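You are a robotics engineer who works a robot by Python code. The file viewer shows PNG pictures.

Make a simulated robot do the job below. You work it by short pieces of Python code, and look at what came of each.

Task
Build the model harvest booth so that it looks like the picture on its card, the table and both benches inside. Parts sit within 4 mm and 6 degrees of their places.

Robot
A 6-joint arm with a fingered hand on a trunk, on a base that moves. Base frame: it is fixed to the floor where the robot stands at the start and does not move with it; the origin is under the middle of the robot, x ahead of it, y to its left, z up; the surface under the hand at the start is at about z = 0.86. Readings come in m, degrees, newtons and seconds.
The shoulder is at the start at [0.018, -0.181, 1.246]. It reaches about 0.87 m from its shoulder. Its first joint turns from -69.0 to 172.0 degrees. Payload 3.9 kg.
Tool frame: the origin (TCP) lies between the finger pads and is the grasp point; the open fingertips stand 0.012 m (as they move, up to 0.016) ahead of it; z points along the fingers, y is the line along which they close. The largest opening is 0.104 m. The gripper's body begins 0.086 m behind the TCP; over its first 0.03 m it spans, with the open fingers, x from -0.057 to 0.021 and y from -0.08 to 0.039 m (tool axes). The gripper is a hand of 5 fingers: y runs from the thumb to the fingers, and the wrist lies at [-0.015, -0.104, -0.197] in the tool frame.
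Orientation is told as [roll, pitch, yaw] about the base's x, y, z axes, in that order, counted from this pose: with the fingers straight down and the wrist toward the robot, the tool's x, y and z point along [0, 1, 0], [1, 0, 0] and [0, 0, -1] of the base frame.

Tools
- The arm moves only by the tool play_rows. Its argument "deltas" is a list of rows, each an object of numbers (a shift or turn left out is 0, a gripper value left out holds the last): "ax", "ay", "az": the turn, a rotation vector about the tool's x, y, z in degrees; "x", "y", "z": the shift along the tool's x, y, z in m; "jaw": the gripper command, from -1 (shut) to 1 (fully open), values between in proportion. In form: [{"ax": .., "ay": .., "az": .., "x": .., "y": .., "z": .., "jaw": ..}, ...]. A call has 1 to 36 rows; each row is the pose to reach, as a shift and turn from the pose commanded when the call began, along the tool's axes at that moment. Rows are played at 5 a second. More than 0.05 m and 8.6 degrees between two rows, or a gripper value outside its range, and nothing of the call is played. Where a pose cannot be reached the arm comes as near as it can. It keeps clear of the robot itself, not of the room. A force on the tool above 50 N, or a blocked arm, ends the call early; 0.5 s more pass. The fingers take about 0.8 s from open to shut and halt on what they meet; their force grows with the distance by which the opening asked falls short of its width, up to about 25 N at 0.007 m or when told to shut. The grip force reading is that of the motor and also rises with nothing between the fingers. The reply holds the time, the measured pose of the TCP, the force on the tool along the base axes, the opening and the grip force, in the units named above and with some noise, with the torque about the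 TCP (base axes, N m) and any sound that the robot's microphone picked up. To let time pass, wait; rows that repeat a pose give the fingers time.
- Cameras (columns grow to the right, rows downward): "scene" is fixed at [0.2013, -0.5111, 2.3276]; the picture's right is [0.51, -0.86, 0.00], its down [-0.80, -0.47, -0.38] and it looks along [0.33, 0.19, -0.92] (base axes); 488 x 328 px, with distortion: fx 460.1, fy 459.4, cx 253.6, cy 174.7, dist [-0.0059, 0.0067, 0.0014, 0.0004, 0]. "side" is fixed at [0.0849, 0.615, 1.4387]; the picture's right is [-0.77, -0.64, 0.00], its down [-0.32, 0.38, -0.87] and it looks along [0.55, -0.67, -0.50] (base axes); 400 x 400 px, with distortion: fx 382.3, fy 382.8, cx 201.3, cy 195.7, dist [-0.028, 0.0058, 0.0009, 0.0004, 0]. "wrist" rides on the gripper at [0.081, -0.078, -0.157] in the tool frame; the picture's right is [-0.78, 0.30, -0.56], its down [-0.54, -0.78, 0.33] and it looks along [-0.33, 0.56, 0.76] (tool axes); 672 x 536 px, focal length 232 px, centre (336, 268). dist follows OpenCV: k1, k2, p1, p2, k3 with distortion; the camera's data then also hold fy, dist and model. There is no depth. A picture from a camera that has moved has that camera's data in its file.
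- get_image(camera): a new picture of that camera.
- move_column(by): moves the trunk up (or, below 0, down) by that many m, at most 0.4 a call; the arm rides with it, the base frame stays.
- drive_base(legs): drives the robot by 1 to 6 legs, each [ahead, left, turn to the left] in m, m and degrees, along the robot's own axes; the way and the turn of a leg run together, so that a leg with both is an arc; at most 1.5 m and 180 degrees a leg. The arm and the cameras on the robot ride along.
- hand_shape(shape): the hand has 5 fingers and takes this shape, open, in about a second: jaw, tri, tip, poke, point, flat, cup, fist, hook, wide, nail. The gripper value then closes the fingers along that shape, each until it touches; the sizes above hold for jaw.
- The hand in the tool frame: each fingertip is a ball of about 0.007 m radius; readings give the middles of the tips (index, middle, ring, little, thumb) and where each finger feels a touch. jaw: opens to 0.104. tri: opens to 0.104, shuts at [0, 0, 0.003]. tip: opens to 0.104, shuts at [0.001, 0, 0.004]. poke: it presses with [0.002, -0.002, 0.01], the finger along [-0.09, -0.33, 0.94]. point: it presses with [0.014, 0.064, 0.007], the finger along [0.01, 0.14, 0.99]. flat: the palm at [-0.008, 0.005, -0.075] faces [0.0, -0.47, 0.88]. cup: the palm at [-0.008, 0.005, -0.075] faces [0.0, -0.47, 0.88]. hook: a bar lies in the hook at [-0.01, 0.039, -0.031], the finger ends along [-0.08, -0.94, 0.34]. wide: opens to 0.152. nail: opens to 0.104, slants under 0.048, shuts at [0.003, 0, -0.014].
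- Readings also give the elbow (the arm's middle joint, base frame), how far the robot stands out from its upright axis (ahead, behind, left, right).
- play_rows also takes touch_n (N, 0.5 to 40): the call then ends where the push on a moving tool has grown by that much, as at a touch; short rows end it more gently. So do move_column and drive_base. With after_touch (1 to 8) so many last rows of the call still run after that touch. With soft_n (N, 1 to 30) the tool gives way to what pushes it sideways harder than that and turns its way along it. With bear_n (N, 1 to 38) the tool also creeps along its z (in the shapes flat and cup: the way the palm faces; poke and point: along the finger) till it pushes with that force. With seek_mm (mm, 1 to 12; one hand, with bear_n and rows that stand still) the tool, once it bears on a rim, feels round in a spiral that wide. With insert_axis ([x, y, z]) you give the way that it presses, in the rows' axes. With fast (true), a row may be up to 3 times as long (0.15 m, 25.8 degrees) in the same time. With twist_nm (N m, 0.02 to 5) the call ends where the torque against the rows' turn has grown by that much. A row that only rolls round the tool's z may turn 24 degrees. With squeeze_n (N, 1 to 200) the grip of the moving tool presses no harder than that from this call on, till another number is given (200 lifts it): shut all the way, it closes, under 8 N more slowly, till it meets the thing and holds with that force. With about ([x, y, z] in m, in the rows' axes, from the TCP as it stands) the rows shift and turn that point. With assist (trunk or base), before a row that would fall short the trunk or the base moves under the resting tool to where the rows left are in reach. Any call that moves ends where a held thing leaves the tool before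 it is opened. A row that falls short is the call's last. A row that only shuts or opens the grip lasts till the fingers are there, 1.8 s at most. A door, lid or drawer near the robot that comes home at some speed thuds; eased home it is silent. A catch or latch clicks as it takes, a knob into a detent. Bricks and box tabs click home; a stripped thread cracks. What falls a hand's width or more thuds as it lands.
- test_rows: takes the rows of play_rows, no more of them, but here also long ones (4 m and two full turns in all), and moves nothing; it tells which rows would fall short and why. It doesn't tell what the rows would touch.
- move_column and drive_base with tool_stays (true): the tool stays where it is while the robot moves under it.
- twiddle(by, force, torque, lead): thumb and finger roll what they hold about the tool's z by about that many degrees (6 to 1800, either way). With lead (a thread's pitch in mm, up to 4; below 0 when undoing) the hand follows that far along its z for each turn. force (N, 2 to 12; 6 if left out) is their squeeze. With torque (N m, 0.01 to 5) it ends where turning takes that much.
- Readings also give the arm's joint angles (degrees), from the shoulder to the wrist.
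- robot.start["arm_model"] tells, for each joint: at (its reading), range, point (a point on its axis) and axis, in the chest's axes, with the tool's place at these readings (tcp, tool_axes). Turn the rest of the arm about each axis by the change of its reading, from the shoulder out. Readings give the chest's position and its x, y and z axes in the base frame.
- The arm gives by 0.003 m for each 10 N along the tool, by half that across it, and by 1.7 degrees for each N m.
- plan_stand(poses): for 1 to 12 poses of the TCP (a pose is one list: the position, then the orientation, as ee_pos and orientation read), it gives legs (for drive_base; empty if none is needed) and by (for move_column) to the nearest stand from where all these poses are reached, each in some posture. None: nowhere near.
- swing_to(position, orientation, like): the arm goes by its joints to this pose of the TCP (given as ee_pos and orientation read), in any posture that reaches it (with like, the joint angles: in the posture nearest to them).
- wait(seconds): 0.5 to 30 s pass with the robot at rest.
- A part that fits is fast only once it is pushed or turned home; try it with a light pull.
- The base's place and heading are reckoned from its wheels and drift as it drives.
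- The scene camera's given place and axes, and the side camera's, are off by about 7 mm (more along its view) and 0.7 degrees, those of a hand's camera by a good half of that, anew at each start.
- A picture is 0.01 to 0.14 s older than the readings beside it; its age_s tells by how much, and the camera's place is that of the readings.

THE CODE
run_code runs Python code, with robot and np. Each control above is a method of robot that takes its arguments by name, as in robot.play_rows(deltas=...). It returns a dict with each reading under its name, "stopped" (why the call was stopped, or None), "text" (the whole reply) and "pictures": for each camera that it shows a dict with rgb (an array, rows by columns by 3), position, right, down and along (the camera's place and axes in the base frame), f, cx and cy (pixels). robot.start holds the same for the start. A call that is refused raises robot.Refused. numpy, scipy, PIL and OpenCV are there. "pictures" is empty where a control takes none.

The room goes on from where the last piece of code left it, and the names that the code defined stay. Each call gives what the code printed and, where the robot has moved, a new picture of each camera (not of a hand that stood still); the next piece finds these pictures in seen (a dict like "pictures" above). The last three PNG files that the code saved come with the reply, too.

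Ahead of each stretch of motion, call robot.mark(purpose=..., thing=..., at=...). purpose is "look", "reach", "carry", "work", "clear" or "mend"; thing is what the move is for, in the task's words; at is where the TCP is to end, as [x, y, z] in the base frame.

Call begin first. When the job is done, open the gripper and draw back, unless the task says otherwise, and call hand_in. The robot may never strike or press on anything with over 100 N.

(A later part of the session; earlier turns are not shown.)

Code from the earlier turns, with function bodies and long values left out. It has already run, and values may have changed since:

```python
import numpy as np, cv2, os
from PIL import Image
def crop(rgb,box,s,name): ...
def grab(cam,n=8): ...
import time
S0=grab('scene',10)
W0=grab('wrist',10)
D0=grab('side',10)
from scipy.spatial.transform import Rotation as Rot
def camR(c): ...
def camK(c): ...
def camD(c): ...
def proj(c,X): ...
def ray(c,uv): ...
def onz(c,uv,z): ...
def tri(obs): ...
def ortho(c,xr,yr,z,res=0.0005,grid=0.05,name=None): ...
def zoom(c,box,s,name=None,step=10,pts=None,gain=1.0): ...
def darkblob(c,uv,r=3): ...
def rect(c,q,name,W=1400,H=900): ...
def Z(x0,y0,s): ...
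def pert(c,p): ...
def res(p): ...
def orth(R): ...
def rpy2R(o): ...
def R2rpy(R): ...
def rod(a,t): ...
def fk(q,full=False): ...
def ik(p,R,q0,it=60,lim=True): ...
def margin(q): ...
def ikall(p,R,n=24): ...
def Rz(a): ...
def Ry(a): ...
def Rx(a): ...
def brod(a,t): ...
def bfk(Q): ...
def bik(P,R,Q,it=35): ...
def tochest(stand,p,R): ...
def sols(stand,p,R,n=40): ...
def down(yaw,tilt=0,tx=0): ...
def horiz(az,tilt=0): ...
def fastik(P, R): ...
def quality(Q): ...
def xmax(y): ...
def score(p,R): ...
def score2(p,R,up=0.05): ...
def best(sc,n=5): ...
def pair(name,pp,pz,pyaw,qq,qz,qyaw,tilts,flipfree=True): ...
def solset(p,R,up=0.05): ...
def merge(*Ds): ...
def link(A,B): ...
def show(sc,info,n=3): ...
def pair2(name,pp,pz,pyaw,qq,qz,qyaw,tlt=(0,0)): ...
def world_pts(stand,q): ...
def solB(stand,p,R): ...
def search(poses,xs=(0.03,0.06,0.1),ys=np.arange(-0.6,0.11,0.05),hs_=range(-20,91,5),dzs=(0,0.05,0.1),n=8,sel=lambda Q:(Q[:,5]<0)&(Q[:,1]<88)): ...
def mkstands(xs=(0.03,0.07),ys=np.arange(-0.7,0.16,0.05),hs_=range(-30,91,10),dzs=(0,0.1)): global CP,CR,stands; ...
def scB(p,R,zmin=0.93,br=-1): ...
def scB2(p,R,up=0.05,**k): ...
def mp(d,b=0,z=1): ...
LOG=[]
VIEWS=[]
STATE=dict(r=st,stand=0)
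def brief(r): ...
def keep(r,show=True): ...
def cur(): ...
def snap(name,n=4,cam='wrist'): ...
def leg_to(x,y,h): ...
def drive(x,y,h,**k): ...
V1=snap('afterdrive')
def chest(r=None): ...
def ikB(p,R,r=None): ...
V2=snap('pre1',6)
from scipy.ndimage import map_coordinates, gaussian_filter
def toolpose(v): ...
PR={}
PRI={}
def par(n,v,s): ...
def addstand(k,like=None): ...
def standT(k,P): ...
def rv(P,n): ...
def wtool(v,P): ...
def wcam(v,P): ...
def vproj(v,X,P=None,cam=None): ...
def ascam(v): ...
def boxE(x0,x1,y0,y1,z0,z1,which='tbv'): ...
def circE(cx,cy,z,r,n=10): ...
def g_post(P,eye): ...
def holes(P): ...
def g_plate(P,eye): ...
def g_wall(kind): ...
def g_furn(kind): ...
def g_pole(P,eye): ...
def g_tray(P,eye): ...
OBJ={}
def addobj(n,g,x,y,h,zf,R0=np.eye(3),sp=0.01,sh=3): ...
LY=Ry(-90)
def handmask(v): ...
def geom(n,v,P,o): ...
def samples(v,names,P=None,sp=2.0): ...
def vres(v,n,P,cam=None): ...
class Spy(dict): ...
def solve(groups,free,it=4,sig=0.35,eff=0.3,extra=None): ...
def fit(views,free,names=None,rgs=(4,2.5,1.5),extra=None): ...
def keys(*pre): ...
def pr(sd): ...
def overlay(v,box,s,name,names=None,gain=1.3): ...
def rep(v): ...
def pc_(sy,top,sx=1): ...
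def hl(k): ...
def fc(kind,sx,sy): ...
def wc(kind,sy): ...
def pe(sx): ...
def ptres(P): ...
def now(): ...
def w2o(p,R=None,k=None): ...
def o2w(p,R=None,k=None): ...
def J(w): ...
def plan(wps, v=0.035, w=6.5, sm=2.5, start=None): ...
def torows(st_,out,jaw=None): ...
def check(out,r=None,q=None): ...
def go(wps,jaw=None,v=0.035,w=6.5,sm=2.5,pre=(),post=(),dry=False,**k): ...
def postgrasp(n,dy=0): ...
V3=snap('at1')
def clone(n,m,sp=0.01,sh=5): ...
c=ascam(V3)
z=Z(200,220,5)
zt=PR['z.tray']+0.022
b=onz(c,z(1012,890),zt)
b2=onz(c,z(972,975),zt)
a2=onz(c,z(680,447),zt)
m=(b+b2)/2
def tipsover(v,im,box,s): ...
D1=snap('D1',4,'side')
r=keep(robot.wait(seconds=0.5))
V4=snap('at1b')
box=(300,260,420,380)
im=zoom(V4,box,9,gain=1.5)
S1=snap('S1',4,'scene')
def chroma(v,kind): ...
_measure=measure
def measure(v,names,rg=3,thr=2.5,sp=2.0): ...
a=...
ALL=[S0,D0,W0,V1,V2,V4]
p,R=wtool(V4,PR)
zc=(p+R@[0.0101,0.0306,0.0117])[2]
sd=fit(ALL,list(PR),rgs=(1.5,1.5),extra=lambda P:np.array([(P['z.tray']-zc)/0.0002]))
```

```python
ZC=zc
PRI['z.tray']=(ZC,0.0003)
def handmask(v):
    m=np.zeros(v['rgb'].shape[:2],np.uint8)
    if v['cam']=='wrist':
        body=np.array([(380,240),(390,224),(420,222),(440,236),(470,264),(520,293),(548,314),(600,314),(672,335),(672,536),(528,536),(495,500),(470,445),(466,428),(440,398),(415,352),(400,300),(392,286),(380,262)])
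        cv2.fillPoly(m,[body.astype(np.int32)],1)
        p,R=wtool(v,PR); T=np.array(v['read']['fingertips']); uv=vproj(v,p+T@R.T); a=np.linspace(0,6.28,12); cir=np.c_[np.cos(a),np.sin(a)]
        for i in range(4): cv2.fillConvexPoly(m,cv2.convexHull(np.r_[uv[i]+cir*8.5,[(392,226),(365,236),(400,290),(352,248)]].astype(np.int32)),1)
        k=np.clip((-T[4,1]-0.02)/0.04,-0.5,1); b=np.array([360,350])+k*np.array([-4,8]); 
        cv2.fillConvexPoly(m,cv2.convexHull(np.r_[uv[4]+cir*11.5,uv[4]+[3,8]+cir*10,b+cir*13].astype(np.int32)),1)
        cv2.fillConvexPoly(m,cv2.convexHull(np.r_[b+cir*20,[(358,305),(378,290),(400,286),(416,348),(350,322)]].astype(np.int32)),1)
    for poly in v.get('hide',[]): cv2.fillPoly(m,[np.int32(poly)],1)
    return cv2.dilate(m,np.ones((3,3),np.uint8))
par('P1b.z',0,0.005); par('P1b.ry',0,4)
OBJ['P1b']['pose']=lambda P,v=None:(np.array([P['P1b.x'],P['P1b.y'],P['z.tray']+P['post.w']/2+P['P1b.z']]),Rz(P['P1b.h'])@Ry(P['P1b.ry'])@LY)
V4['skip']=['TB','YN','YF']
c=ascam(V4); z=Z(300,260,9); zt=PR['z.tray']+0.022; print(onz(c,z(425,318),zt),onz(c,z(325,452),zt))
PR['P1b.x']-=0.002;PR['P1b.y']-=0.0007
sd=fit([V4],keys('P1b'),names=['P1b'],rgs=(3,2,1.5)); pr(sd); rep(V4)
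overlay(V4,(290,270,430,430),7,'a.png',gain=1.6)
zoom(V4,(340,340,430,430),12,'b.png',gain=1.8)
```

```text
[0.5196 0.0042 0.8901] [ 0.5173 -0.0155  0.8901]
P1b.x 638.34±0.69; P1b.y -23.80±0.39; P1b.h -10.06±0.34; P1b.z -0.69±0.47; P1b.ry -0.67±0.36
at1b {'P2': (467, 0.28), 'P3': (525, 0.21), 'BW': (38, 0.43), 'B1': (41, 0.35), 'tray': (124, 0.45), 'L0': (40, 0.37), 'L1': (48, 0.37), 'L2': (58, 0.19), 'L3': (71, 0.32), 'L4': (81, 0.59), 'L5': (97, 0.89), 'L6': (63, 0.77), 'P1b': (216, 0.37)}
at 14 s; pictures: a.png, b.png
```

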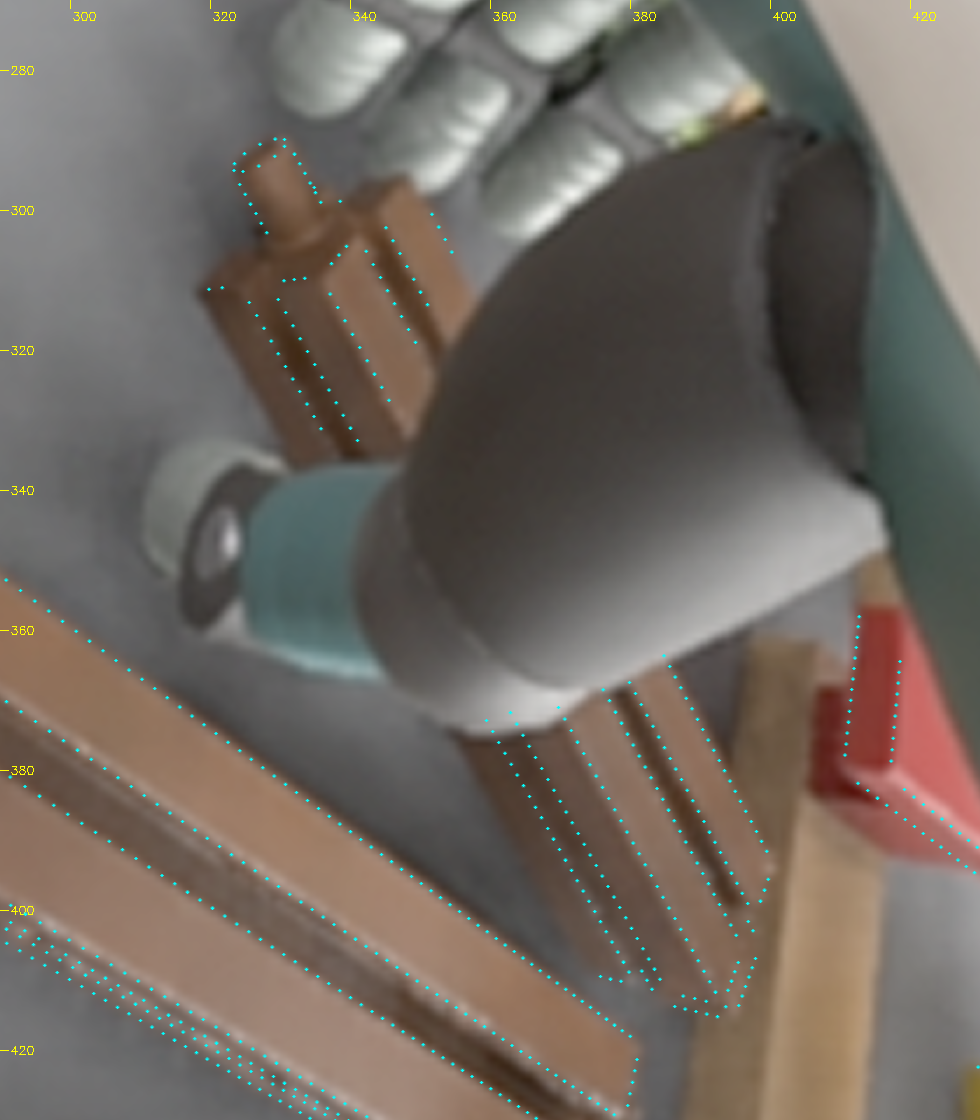

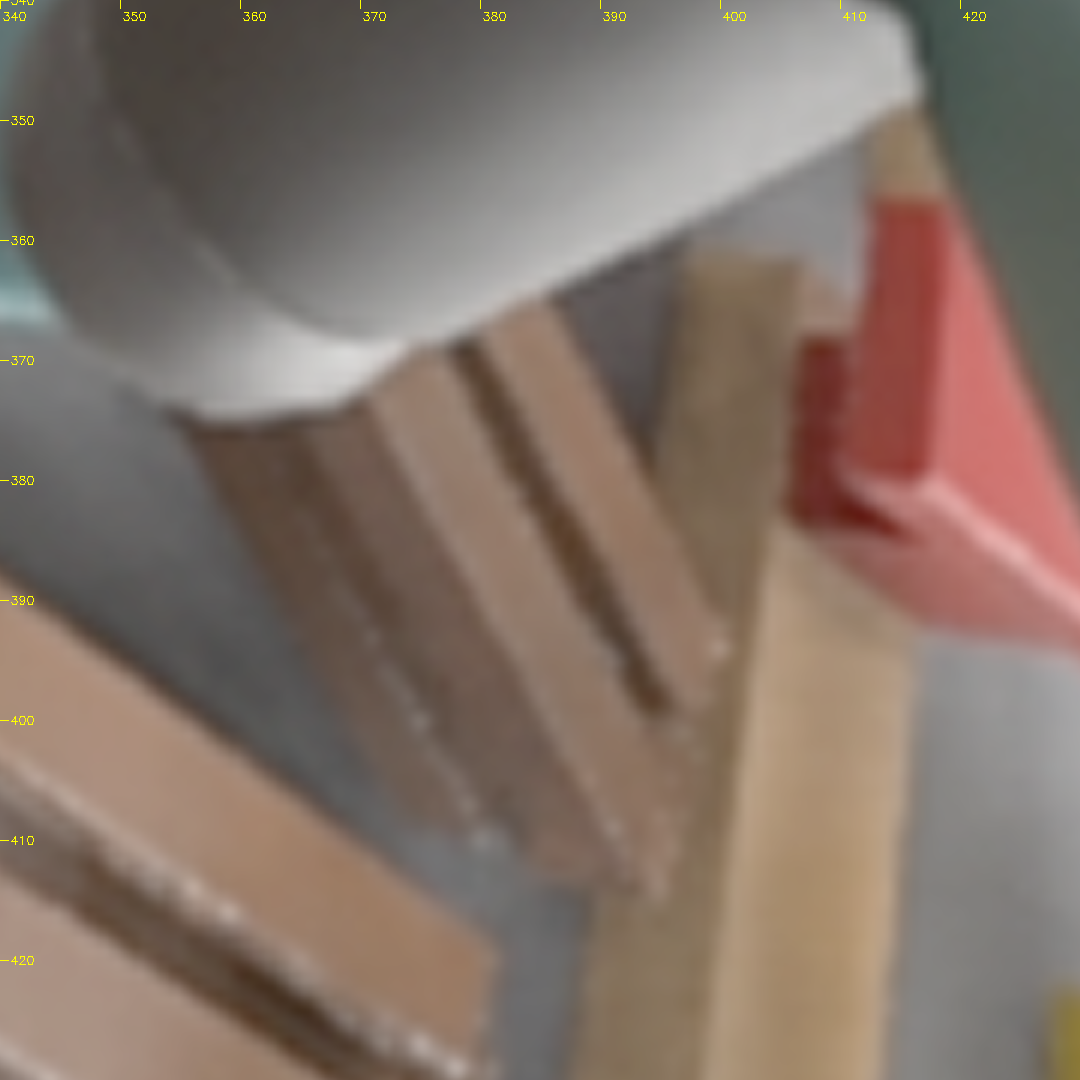

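```python
PR['P1b.z']=PR['P1b.ry']=0
sd=fit([V4],['P1b.x','P1b.y','P1b.h'],names=['P1b'],rgs=(2.5,1.5,1.5)); pr(sd)
GS=0.082
def postgrasp(n,dy=0,gs=None):
    p,R=OBJ[n]['pose'](PR); g=p+R@np.array([0,dy,gs or GS]); g[2]=PR['z.tray']+0.0158
    return w2o(g,down(PR[n+'.h']+90,-15))
g,gR=postgrasp('P1b',0.001); g0,_=postgrasp('P1b',0.0,0.112); print(now()[0],g0,g)
robot.mark(purpose='mend',thing='first post',at=g.tolist())
r=go([(g0+[0,0,0.001],down(88,-15)),(g,gR,0.012)],w=5,sm=1.5,touch_n=4)
print(r['fingertips'])
V5=snap('at1c'); V5['objs']=V3['objs']; overlay(V5,(260,240,430,430),6,'a.png',gain=1.6)
```

```text
P1b.x 637.15±0.18; P1b.y -24.22±0.12; P1b.h -9.51±0.09
[ 0.5225 -0.0152  0.882 ] [ 0.5294 -0.0091  0.8839] [ 0.5591 -0.0133  0.8839]
rows 7 err 0.0001 sv 0.103 margin 20 maxdq 5 elbowz 0.987 W1z 1.072 qend [ 38.  -2.  74.  -7. -71. -15.]
stopped: None | clock=16.4 ee_pos=[0.5558, -0.0105, 0.883] orient=[-14.9, 0.1, 80.1] ft_for=[0.2, -0.1, -0.3] torque=[-0.01, -0.01, -0.01] grippe=0.0416 grasp_=0.1 joint=[38.3, -2.5, 0.0, 73.5, -8.0, -70.9, -15.4] robot=[0.1017, -0.5286, 69.2]
    joints allow a turn about the tool's z of: [90.0, -70.0]
   miss mm [-1.8  1.  -1.2] deg [-0.08  0.18  0.19]
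[[0.0057, 0.0282, 0.0031], [-0.0108, 0.0278, 0.0045], [-0.0279, 0.0294, 0.0001], [-0.043, 0.0313, -0.0118], [-0.0002, -0.0291, 0.0037]]
at 16 s; pictures: scene, wrist, side, a.png
```

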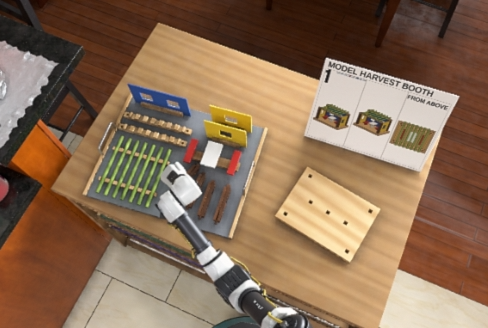

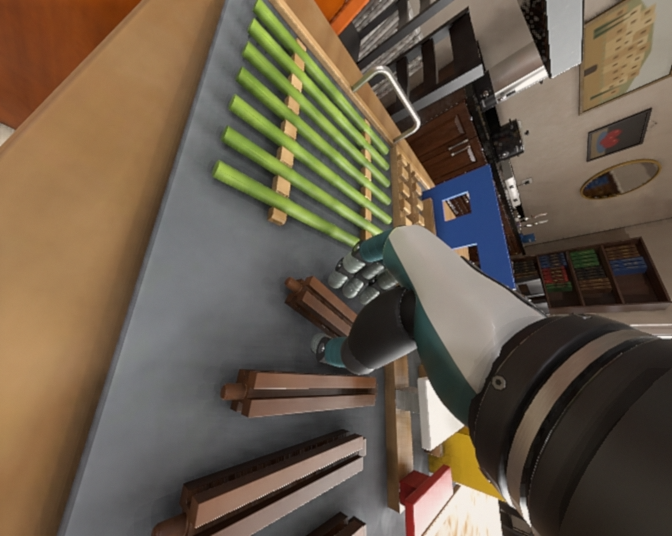

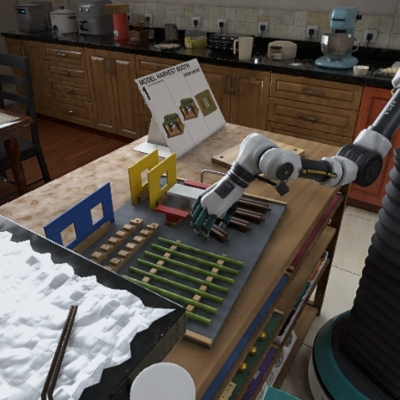

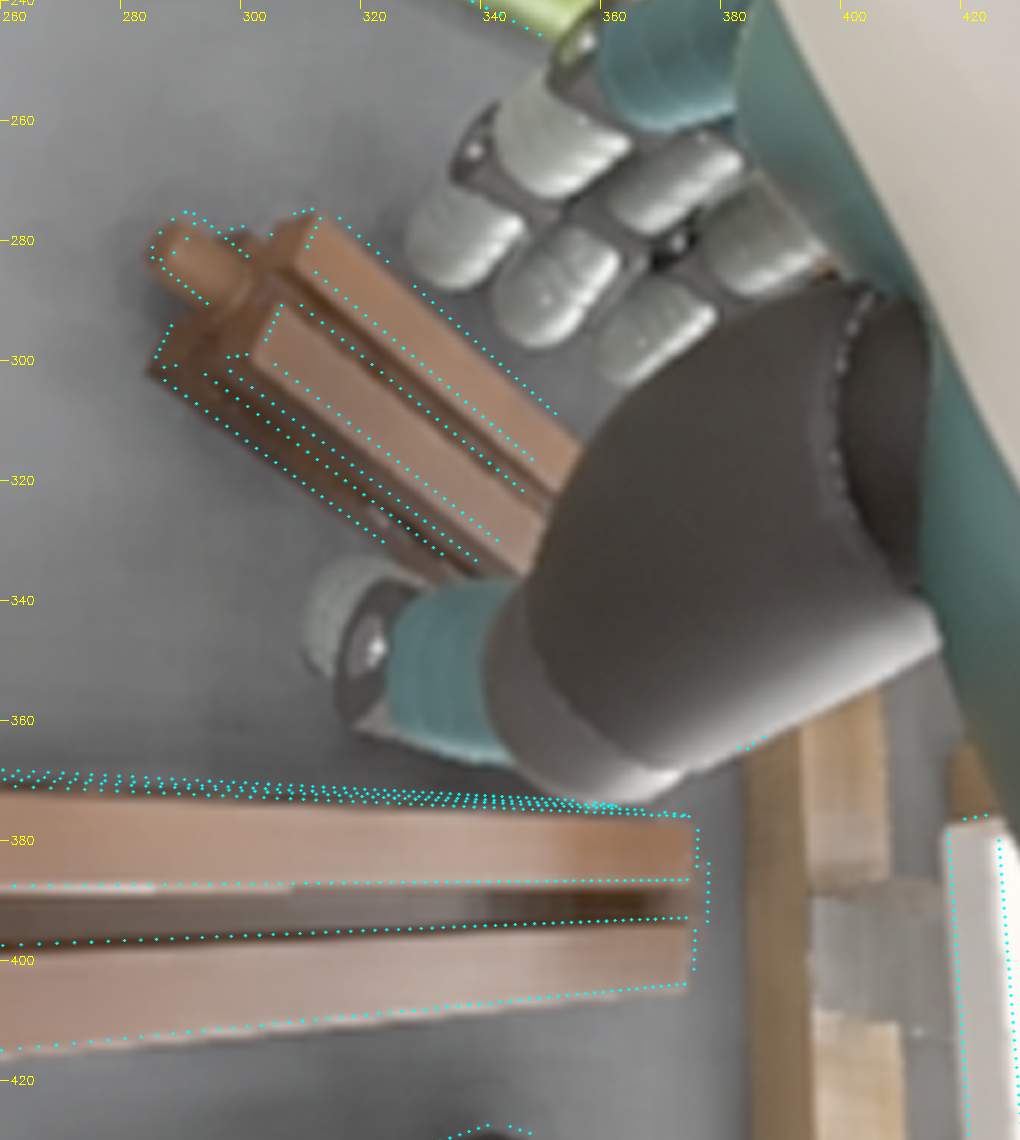

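```python
r=keep(robot.play_rows(deltas=[dict(jaw=-1)],squeeze_n=22))
print(r['fingertips'])
V6=snap('grip1'); V6['objs']=V3['objs']; overlay(V6,(260,240,430,430),6,'a.png',gain=1.6)
print(toolpose(V5)[0],toolpose(V6)[0])
```

```text
stopped: None | clock=17.9 ee_pos=[0.5556, -0.0106, 0.8833] orient=[-15.0, 0.1, 80.2] ft_for=[0.1, 0.3, 1.3] torque=[0.01, -0.04, 0.03] grippe=0.0146 grasp_=21.7 joint=[38.3, -2.6, 0.0, 73.6, -8.1, -70.8, -15.5] robot=[0.1017, -0.5286, 69.2]
    mean force: [0.14, 0.05, 0.28] / touch: [[0.0078, 0.0085, 0.0048], [-0.0105, 0.0081, 0.0033], [-0.0281, 0.0067, 0.0011], -, [-0.0008, -0.0136, 0.0024]] / joints allow a turn about the tool's z of: [90.0, -70.0]
[[0.0059, 0.0129, 0.0051], [-0.011, 0.0133, 0.0039], [-0.0281, 0.0107, 0.0008], [-0.0428, 0.0107, -0.012], [0.0012, -0.0182, 0.0027]]
[ 0.5573 -0.0123  0.8827] [ 0.5571 -0.0124  0.8831]
at 18 s; pictures: scene, wrist, side, a.png
```

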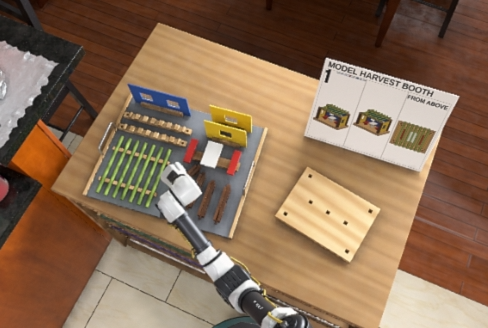

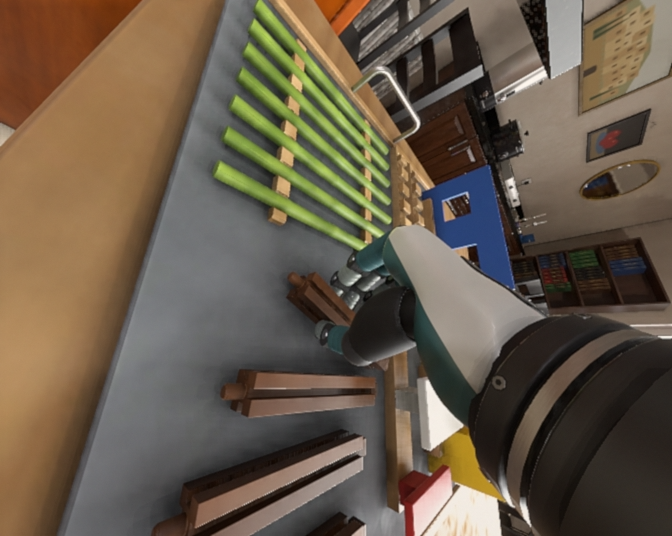

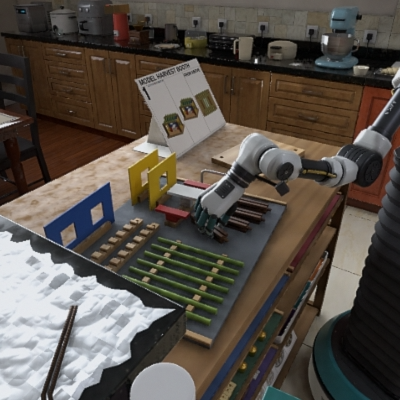

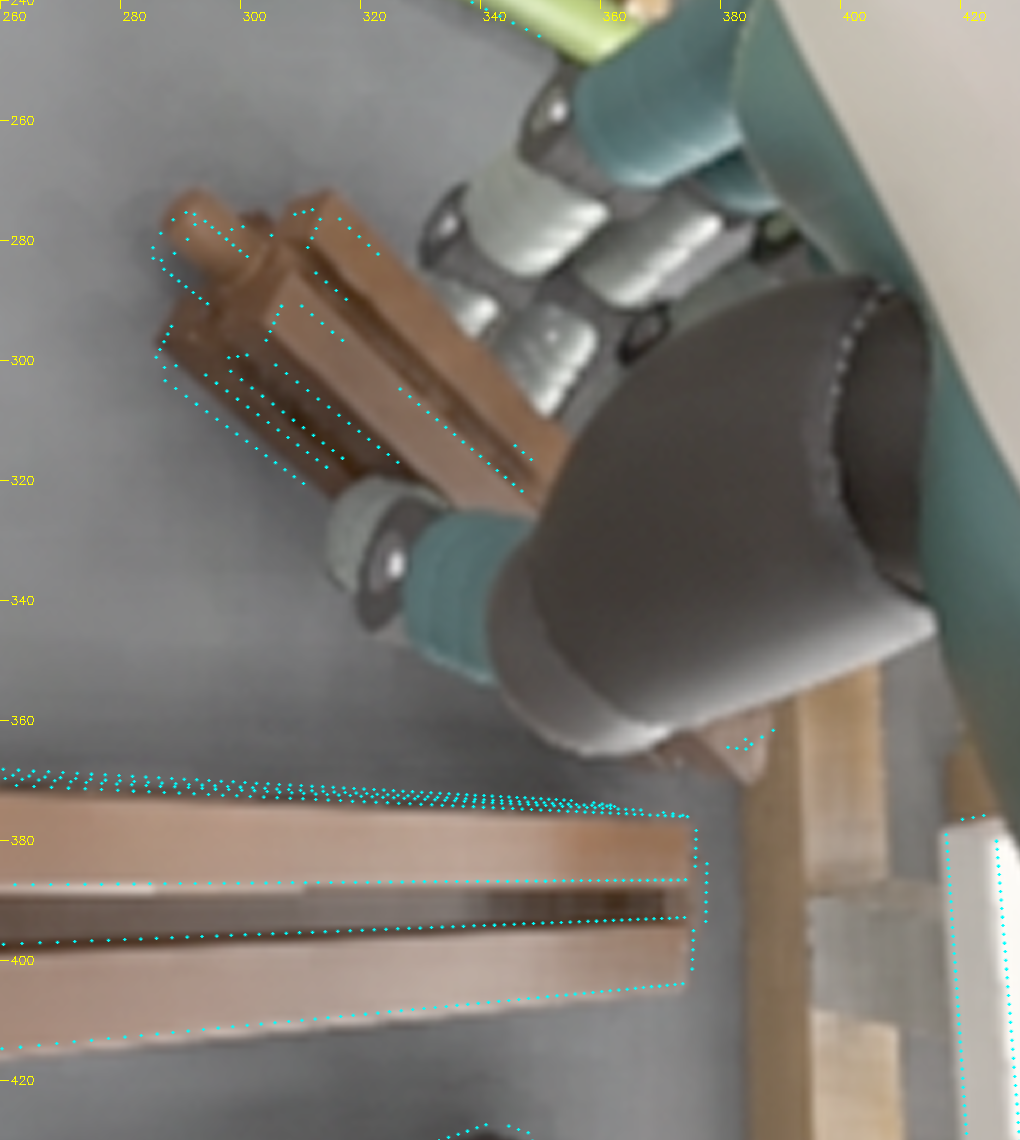

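```python
def vnoise(v,st=0.0007,sr=0.1):
    n='v_'+v['name']
    for a in 'xyz': par(n+'.'+a,0,st); par(n+'.r'+a,0,sr)
    v['nz']=n; return keys(n)
def wtool(v,P):
    if 'tp' not in v: v['tp']=toolpose(v)
    p,R=v['tp']; Rs,ts=standT(v['stand'],P)
    if 'nz' in v: n=v['nz']; p=p+np.array([P[n+'.x'],P[n+'.y'],P[n+'.z']]); R=rv(P,n)@R
    return Rs@p+ts,Rs@R
def addheld(n,g,p0,R0,c=np.zeros(3),sp=0.003,sr=3):
    # object fixed in the tool frame; c = local point about which it turns
    for a in 'xyz': par(n+'.'+a,0,sp); par(n+'.r'+a,0,sr)
    def loc(P):
        R=rv(P,n)@R0; return p0+R0@c+np.array([P[n+'.x'],P[n+'.y'],P[n+'.z']])-R@c,R
    def pose(P,v):
        p,R=wtool(v,P); a,B=loc(P); return p+R@a,R@B
    OBJ[n]=dict(g=g,pose=pose,loc=loc)
def hold(n,src,v,c,**k):
    p,R=wtool(v,PR); a,B=OBJ[src]['pose'](PR,v); addheld(n,OBJ[src]['g'],R.T@(a-p),R.T@B,c,**k)
hold('H1','P1b',V6,np.array([0,0,GS])); PR['H1.rz']=3.5; PR['H1.y']=0.0005
V6['objs']=[n for n in V3['objs'] if n!='P1b']+['H1']
V3['skip']=['P1b']; V4['skip']=[]
for v in (W0,V1,V2,V3,V4,V5,V6): vnoise(v)
ALL=[S0,D0,W0,V1,V2,V3,V4,V5,V6]
t=time.time(); sd=fit(ALL,[k for k in PR if k not in('P1b.z','P1b.ry')],rgs=(3,2,1.5)); print(time.time()-t)
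pr({k:sd[k] for k in keys('wrist','st1','z','pole','post','H1','plate')})
for v in (W0,V1,V2,V3,V4,V5,V6):
    n=v['nz']; rd=v['read']; print(v['name'],'fit',np.array([PR[n+'.'+a] for a in 'xyz']).round(4)*1e3,np.array([PR[n+'.r'+a] for a in 'xyz']).round(2),' ee-cam',(np.array(rd['ee_pos'])-v['tp'][0]).round(4)*1e3,np.degrees(Rot.from_matrix(rpy2R(rd['orientation'])@v['tp'][1].T).as_rotvec()).round(2))
a,B=OBJ['H1']['loc'](PR)
print('contacts in post frame',(np.array([[0.0078,0.0085,0.0048],[-0.0105,0.0081,0.0033],[-0.0281,0.0067,0.0011],[-0.0008,-0.0136,0.0024]])-a)@B*1e3)
overlay(V6,(260,240,430,430),6,'a.png',gain=1.6); rep(V6)
```

```text
14.999358892440796
wrist.x 1.99±0.93; wrist.rx -0.12±0.05; wrist.y -2.77±1.04; wrist.ry 0.07±0.04; wrist.z -4.79±0.58; wrist.rz -0.13±0.13; wrist.f 3.70±0.74; st1.x 0.72±1.46; st1.y 5.31±1.52; st1.h 0.53±0.10; post.w 21.98±0.04; post.g 4.98±0.02; post.L 120.12±0.25; post.tw 11.63±0.15; post.tl 11.31±0.18; post.pw 7.76±0.05; post.pl 11.37±0.06; plate.hx 160.14±0.85; plate.hy 229.72±0.85; plate.m 65.83±0.50; plate.Lx 211.00±0.53; plate.Ly 280.60±0.66; plate.t 16.00±3.00; plate.hw 10.73±0.36; pole.L 220.70±0.47; pole.d 12.35±0.03; z.tray 868.07±0.29; z.plate 879.59±0.51; z.tab 926.64±0.33; z.ben 908.60±0.35; z.pole 875.09±0.33; plate.x 720.73±1.70; plate.y -485.13±1.43; plate.h -2.48±0.16; H1.x 0.59±1.01; H1.rx 1.61±0.57; H1.y 1.07±1.16; H1.ry -0.53±0.30; H1.z 1.59±0.91; H1.rz 4.43±0.28
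start fit [ 0.2  0.1 -0.3] [ 0.12  0.04 -0.01]  ee-cam [-0.5  0.2 -0.7] [ 0.01 -0.03  0.  ]
afterdrive fit [-0.6 -0.4  0.1] [-0.03 -0.04 -0.04]  ee-cam [-0.7 -0.1 -0.2] [-0.05 -0.05 -0.09]
pre1 fit [ 0.2 -0.3 -0.3] [-0.02  0.02 -0.02]  ee-cam [-1.3  0.7 -0.4] [-0.04  0.04  0.09]
at1 fit [ 0.7  0.4 -0.2] [-0.03  0.06 -0.  ]  ee-cam [-0.4  0.9  0.7] [0.08 0.09 0.07]
at1b fit [-0.7 -0.5  0.1] [-0.02  0.01  0.  ]  ee-cam [-1.7 -0.2  0.4] [ 0.   -0.02  0.08]
at1c fit [0.1 0.3 0.4] [ 0.04 -0.08  0.06]  ee-cam [-1.5  1.8  0.3] [ 0.   -0.06 -0.05]
grip1 fit [0.3 0.4 0.3] [ 0.04 -0.09  0.04]  ee-cam [-1.5  1.8  0.2] [-0.03 -0.07 -0.01]
contacts in post frame [[ -0.924    8.2753  91.0673]
 [  5.0805   9.3342  73.7432]
 [ 11.5826   9.3203  57.1817]
 [  3.4057 -13.1036  81.4588]]
grip1 {'P2': (464, 0.3), 'P3': (456, 0.21), 'P4': (53, 0.36), 'YN': (22, 0.15), 'BW': (155, 0.63), 'TB': (89, 0.12), 'B2': (110, 0.13), 'tray': (166, 0.24), 'H1': (112, 0.11), 'L0': (89, 0.24), 'L1': (106, 0.37), 'L2': (130, 0.25), 'L3': (130, 0.26), 'L4': (128, 0.23), 'L5': (126, 0.19), 'L6': (125, 0.53)}
at 18 s; pictures: a.png
```

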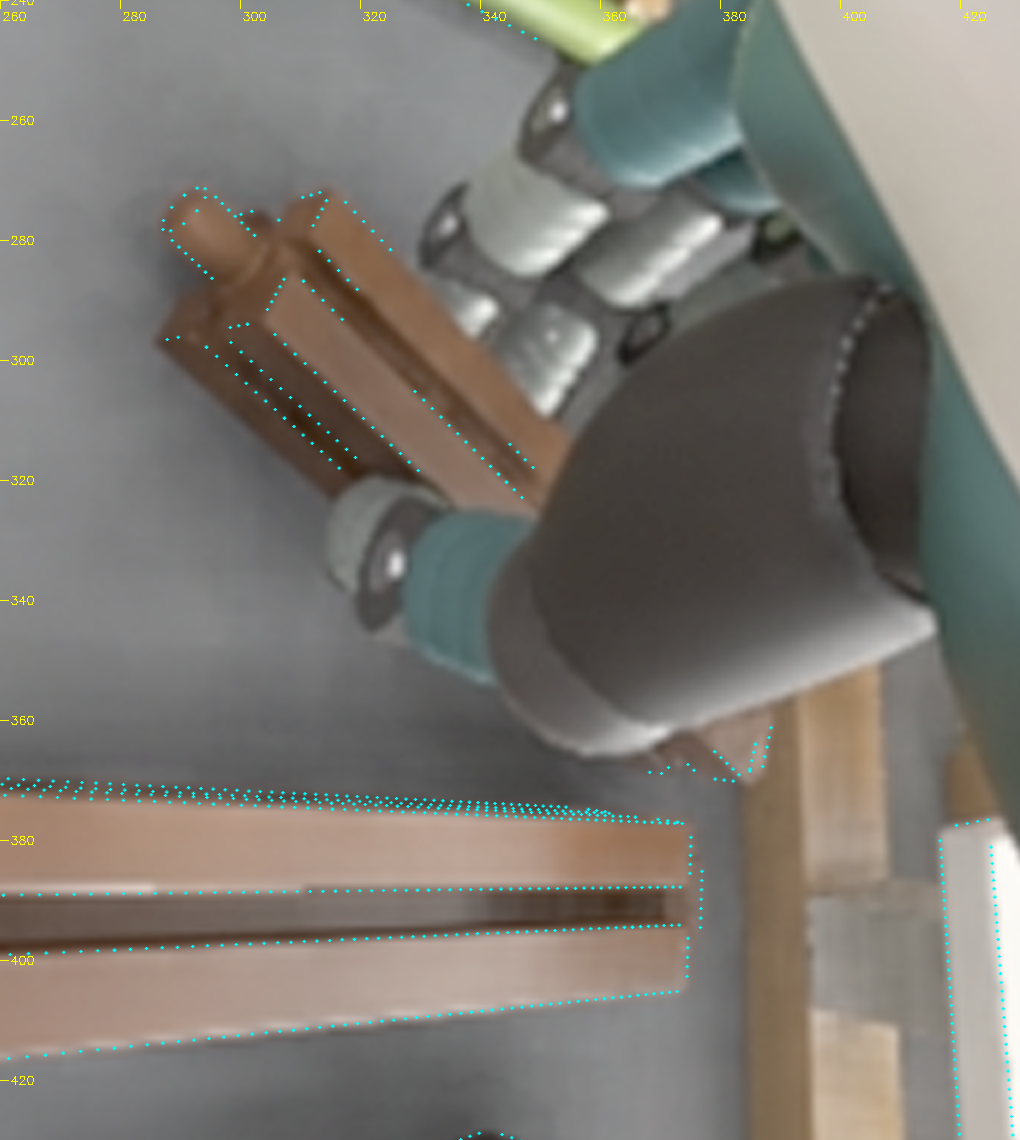

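```python
def touches(r=None):
    r=r or STATE['r']
    for l in r['text'].split('\n'):
        if l.startswith('touch:'): return eval(l[6:].replace('-,','None,').replace('-]','None]'))
    return [None]*5
def toolfor(H,p,R):
    a,B=OBJ[H]['loc'](PR); Rt=R@B.T; return np.array(p)-Rt@a,Rt
def platept(k,z=0,dx=0,dy=0):
    p,R=OBJ['plate']['pose'](PR); x,y=holes(PR)[k]; return p+R@np.array([x+dx,y+dy,z])
def ride(stand,p,R):
    # pose (odom) now, that a drive to 'stand' will carry to p,R
    x0,y0,h0=STATE['r']['robot x, y, heading']; B=Rz(h0-stand[2])
    return B@(np.array(p)-[stand[0],stand[1],0])+[x0,y0,0],B@R
def posttarget(H,k,z,dx=0,dy=0): return w2o(*toolfor(H,platept(k,z,dx,dy),Rz(PR['plate.h']-90)))
BX,BY=0.1017,-0.5286
stand=(BX,BY,22)
pp,RR=posttarget('H1','BL',0.075,-0.045,-0.01); print(pp,solB(stand,pp,RR),solB(stand,*posttarget('H1','BL',0)))
cp_,cR_=ride(stand,pp,RR); print(cp_)
p0,R0=now()
wps=[(p0+[-0.006,0.001,0.012],R0,0.012),(p0+[-0.03,0.005,0.06],R0),(cp_,cR_)]
rows=go(wps,dry=True,w=7)
# lowest point of the post along the way
st_,out=plan(wps,w=7); a,B=OBJ['H1']['loc'](PR)
print(np.array([p+R@(a+B@[0,0,-0.012]) for p,R,_ in out]).round(3))
```

```text
[ 0.7588 -0.3938  1.0386] (array([ 26.8115,   3.1634,   0.    ,  96.8281,  39.3885, -47.1364,  46.9468]), np.float64(0.0726563533478646), np.float64(26.16339144845915)) (array([ 32.3401,   4.9608,   0.    ,  75.6554,  54.3967, -36.7044,  29.3052]), np.float64(0.05107637368079051), np.float64(27.96075276095656))
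[0.4493 0.0451 1.0386]
rows 19 err 0.0001 sv 0.073 margin 18 maxdq 5 elbowz 0.959 W1z 1.074 qend [ 27.   4.  97.  40. -47.  47.]
DRY every row is in reach
fingertips at the last pose, as now bent (base frame): [[0.453, 0.059, 1.043], [0.458, 0.056, 1.027], [0.462, 0.051, 1.011], [0.473, 0.039, 1.0], [0.433, 0.036, 1.036]]
[[ 0.649 -0.037  0.881]
 [ 0.644 -0.036  0.89 ]
 [ 0.634 -0.034  0.91 ]
 [ 0.622 -0.033  0.927]
 [ 0.612 -0.031  0.934]
 [ 0.604 -0.028  0.931]
 [ 0.594 -0.025  0.927]
 [ 0.583 -0.022  0.925]
 [ 0.571 -0.017  0.922]
 [ 0.559 -0.012  0.92 ]
 [ 0.546 -0.006  0.92 ]
 [ 0.532  0.001  0.92 ]
 [ 0.517  0.008  0.921]
 [ 0.502  0.016  0.923]
 [ 0.487  0.024  0.927]
 [ 0.472  0.033  0.931]
 [ 0.457  0.041  0.937]
 [ 0.448  0.047  0.941]
 [ 0.445  0.049  0.943]]
at 18 s; pictures: scene, wrist, side
```

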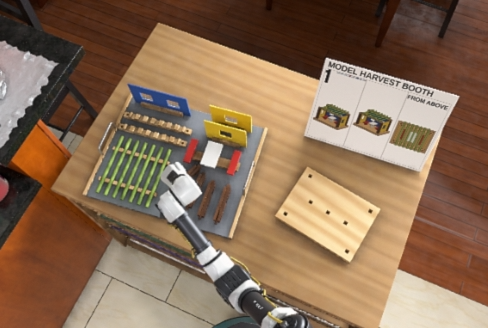

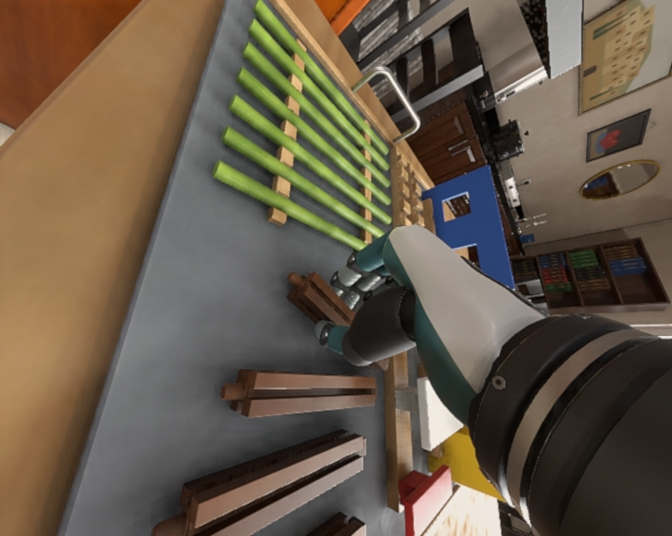

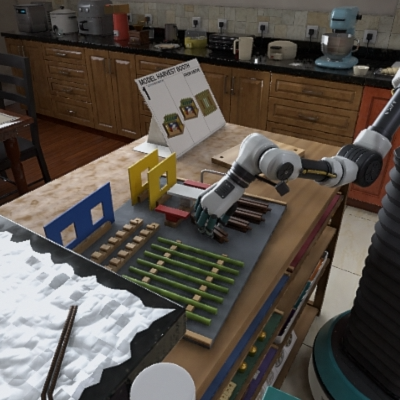

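```python
pp,RR=posttarget('H1','BL',0.088,-0.045,-0.01); cp_,cR_=ride(stand,pp,RR)
robot.mark(purpose='carry',thing='first post',at=posttarget('H1','BL',0)[0].tolist())
r=go([(p0+[-0.012,0.002,0.012],R0,0.012),(p0+[-0.035,0.005,0.06],R0),(cp_,cR_)],w=7)
print(touches())
V7=snap('carry1')
if r['stopped'] is None and r['gripper_width']>0.008:
    r=keep(robot.drive_base(legs=[[0,0,22-69.2]])); STATE['stand']+=1; addstand(2,1); print(touches())
    V8=snap('pl1')
```

```text
rows 19 err 0.0001 sv 0.075 margin 17 maxdq 6 elbowz 0.962 W1z 1.074 qend [ 28.   4.  98.  39. -49.  49.]
stopped: None | clock=22.2 ee_pos=[0.4488, 0.0458, 1.0505] orient=[75.4, -5.1, 44.0] ft_for=[0.0, -0.8, 0.2] torque=[-0.01, 0.02, 0.0] grippe=0.0118 grasp_=22.2 joint=[27.7, 2.8, 0.0, 98.3, 37.6, -49.0, 48.5] robot=[0.1017, -0.5286, 69.2]
    touch: [[0.0047, 0.0093, 0.0044], [-0.0106, 0.0078, 0.0032], [-0.028, 0.0072, 0.0002], -, [-0.0022, -0.013, 0.0017]] / joints allow a turn about the tool's z of: [150.0, -100.0]
   miss mm [ 0.5 -0.3 -1.1] deg [-0.07 -0.31  0.02]
[[0.0047, 0.0093, 0.0044], [-0.0106, 0.0078, 0.0032], [-0.028, 0.0072, 0.0002], None, [-0.0022, -0.013, 0.0017]]
stopped: None | clock=24.7 ee_pos=[0.76, -0.3951, 1.0508] orient=[75.4, -5.2, -3.6] ft_for=[-0.1, -0.7, -0.3] torque=[-0.03, -0.06, -0.01] grippe=0.0114 grasp_=22.2 joint=[27.8, 2.8, 0.0, 98.1, 37.7, -49.0, 48.6] robot=[0.0993, -0.525, 21.6]
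    touch: [[0.0062, 0.0097, 0.0047], [-0.0114, 0.0072, 0.0026], [-0.0282, 0.0071, 0.0001], -, [-0.0015, -0.0126, 0.0035]]
[[0.0062, 0.0097, 0.0047], [-0.0114, 0.0072, 0.0026], [-0.0282, 0.0071, 0.0001], None, [-0.0015, -0.0126, 0.0035]]
at 25 s; pictures: scene, wrist, side
```

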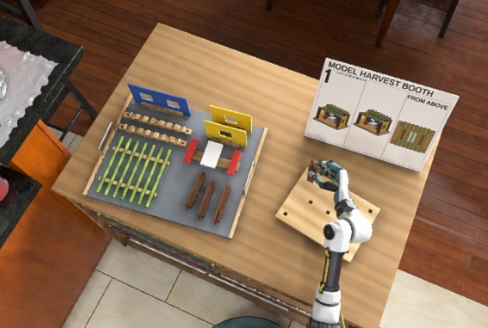

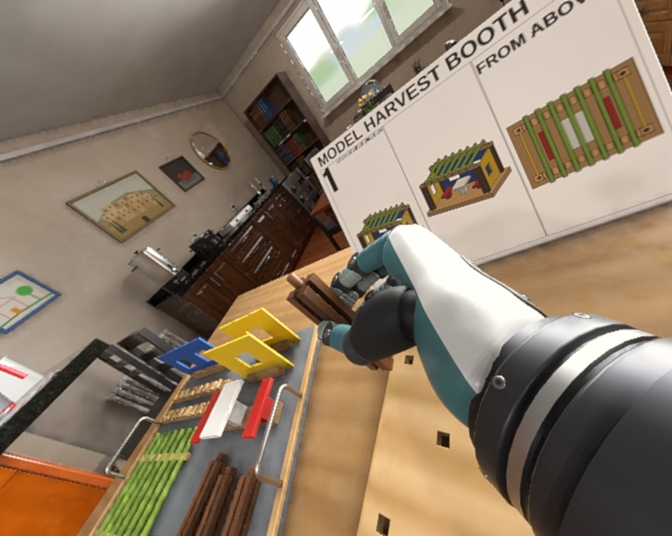

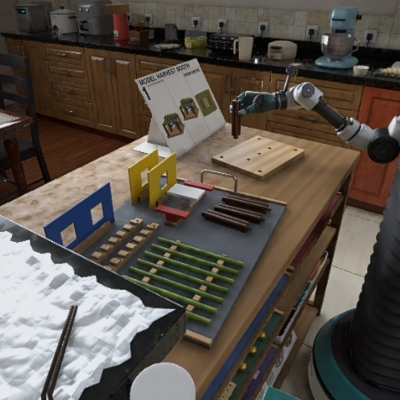

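```python
print(LOG[-3]['fingertips'],LOG[-2]['fingertips'],LOG[-1]['fingertips'],sep='\n')
zoom(V8,(490,40,672,200),7,'a.png',step=0)
zoom(V8,(405,125,525,225),10,'b.png',step=0)
base_objs=[n for n in V6['objs']]
V8['objs']=base_objs; V7['objs']=base_objs
overlay(V8,(240,250,470,536),4,'c.png')
```

```text
[[0.0059, 0.0129, 0.0051], [-0.011, 0.0133, 0.0039], [-0.0281, 0.0107, 0.0008], [-0.0428, 0.0107, -0.012], [0.0012, -0.0182, 0.0027]]
[[0.0053, 0.0123, 0.0051], [-0.011, 0.0133, 0.0039], [-0.0282, 0.0117, 0.0002], [-0.0428, 0.0107, -0.012], [-0.001, -0.0173, 0.003]]
[[0.0056, 0.0118, 0.0048], [-0.011, 0.0133, 0.0039], [-0.0287, 0.0108, 0.0002], [-0.0428, 0.0107, -0.012], [-0.0008, -0.0179, 0.0027]]
at 25 s; pictures: a.png, b.png, c.png
```

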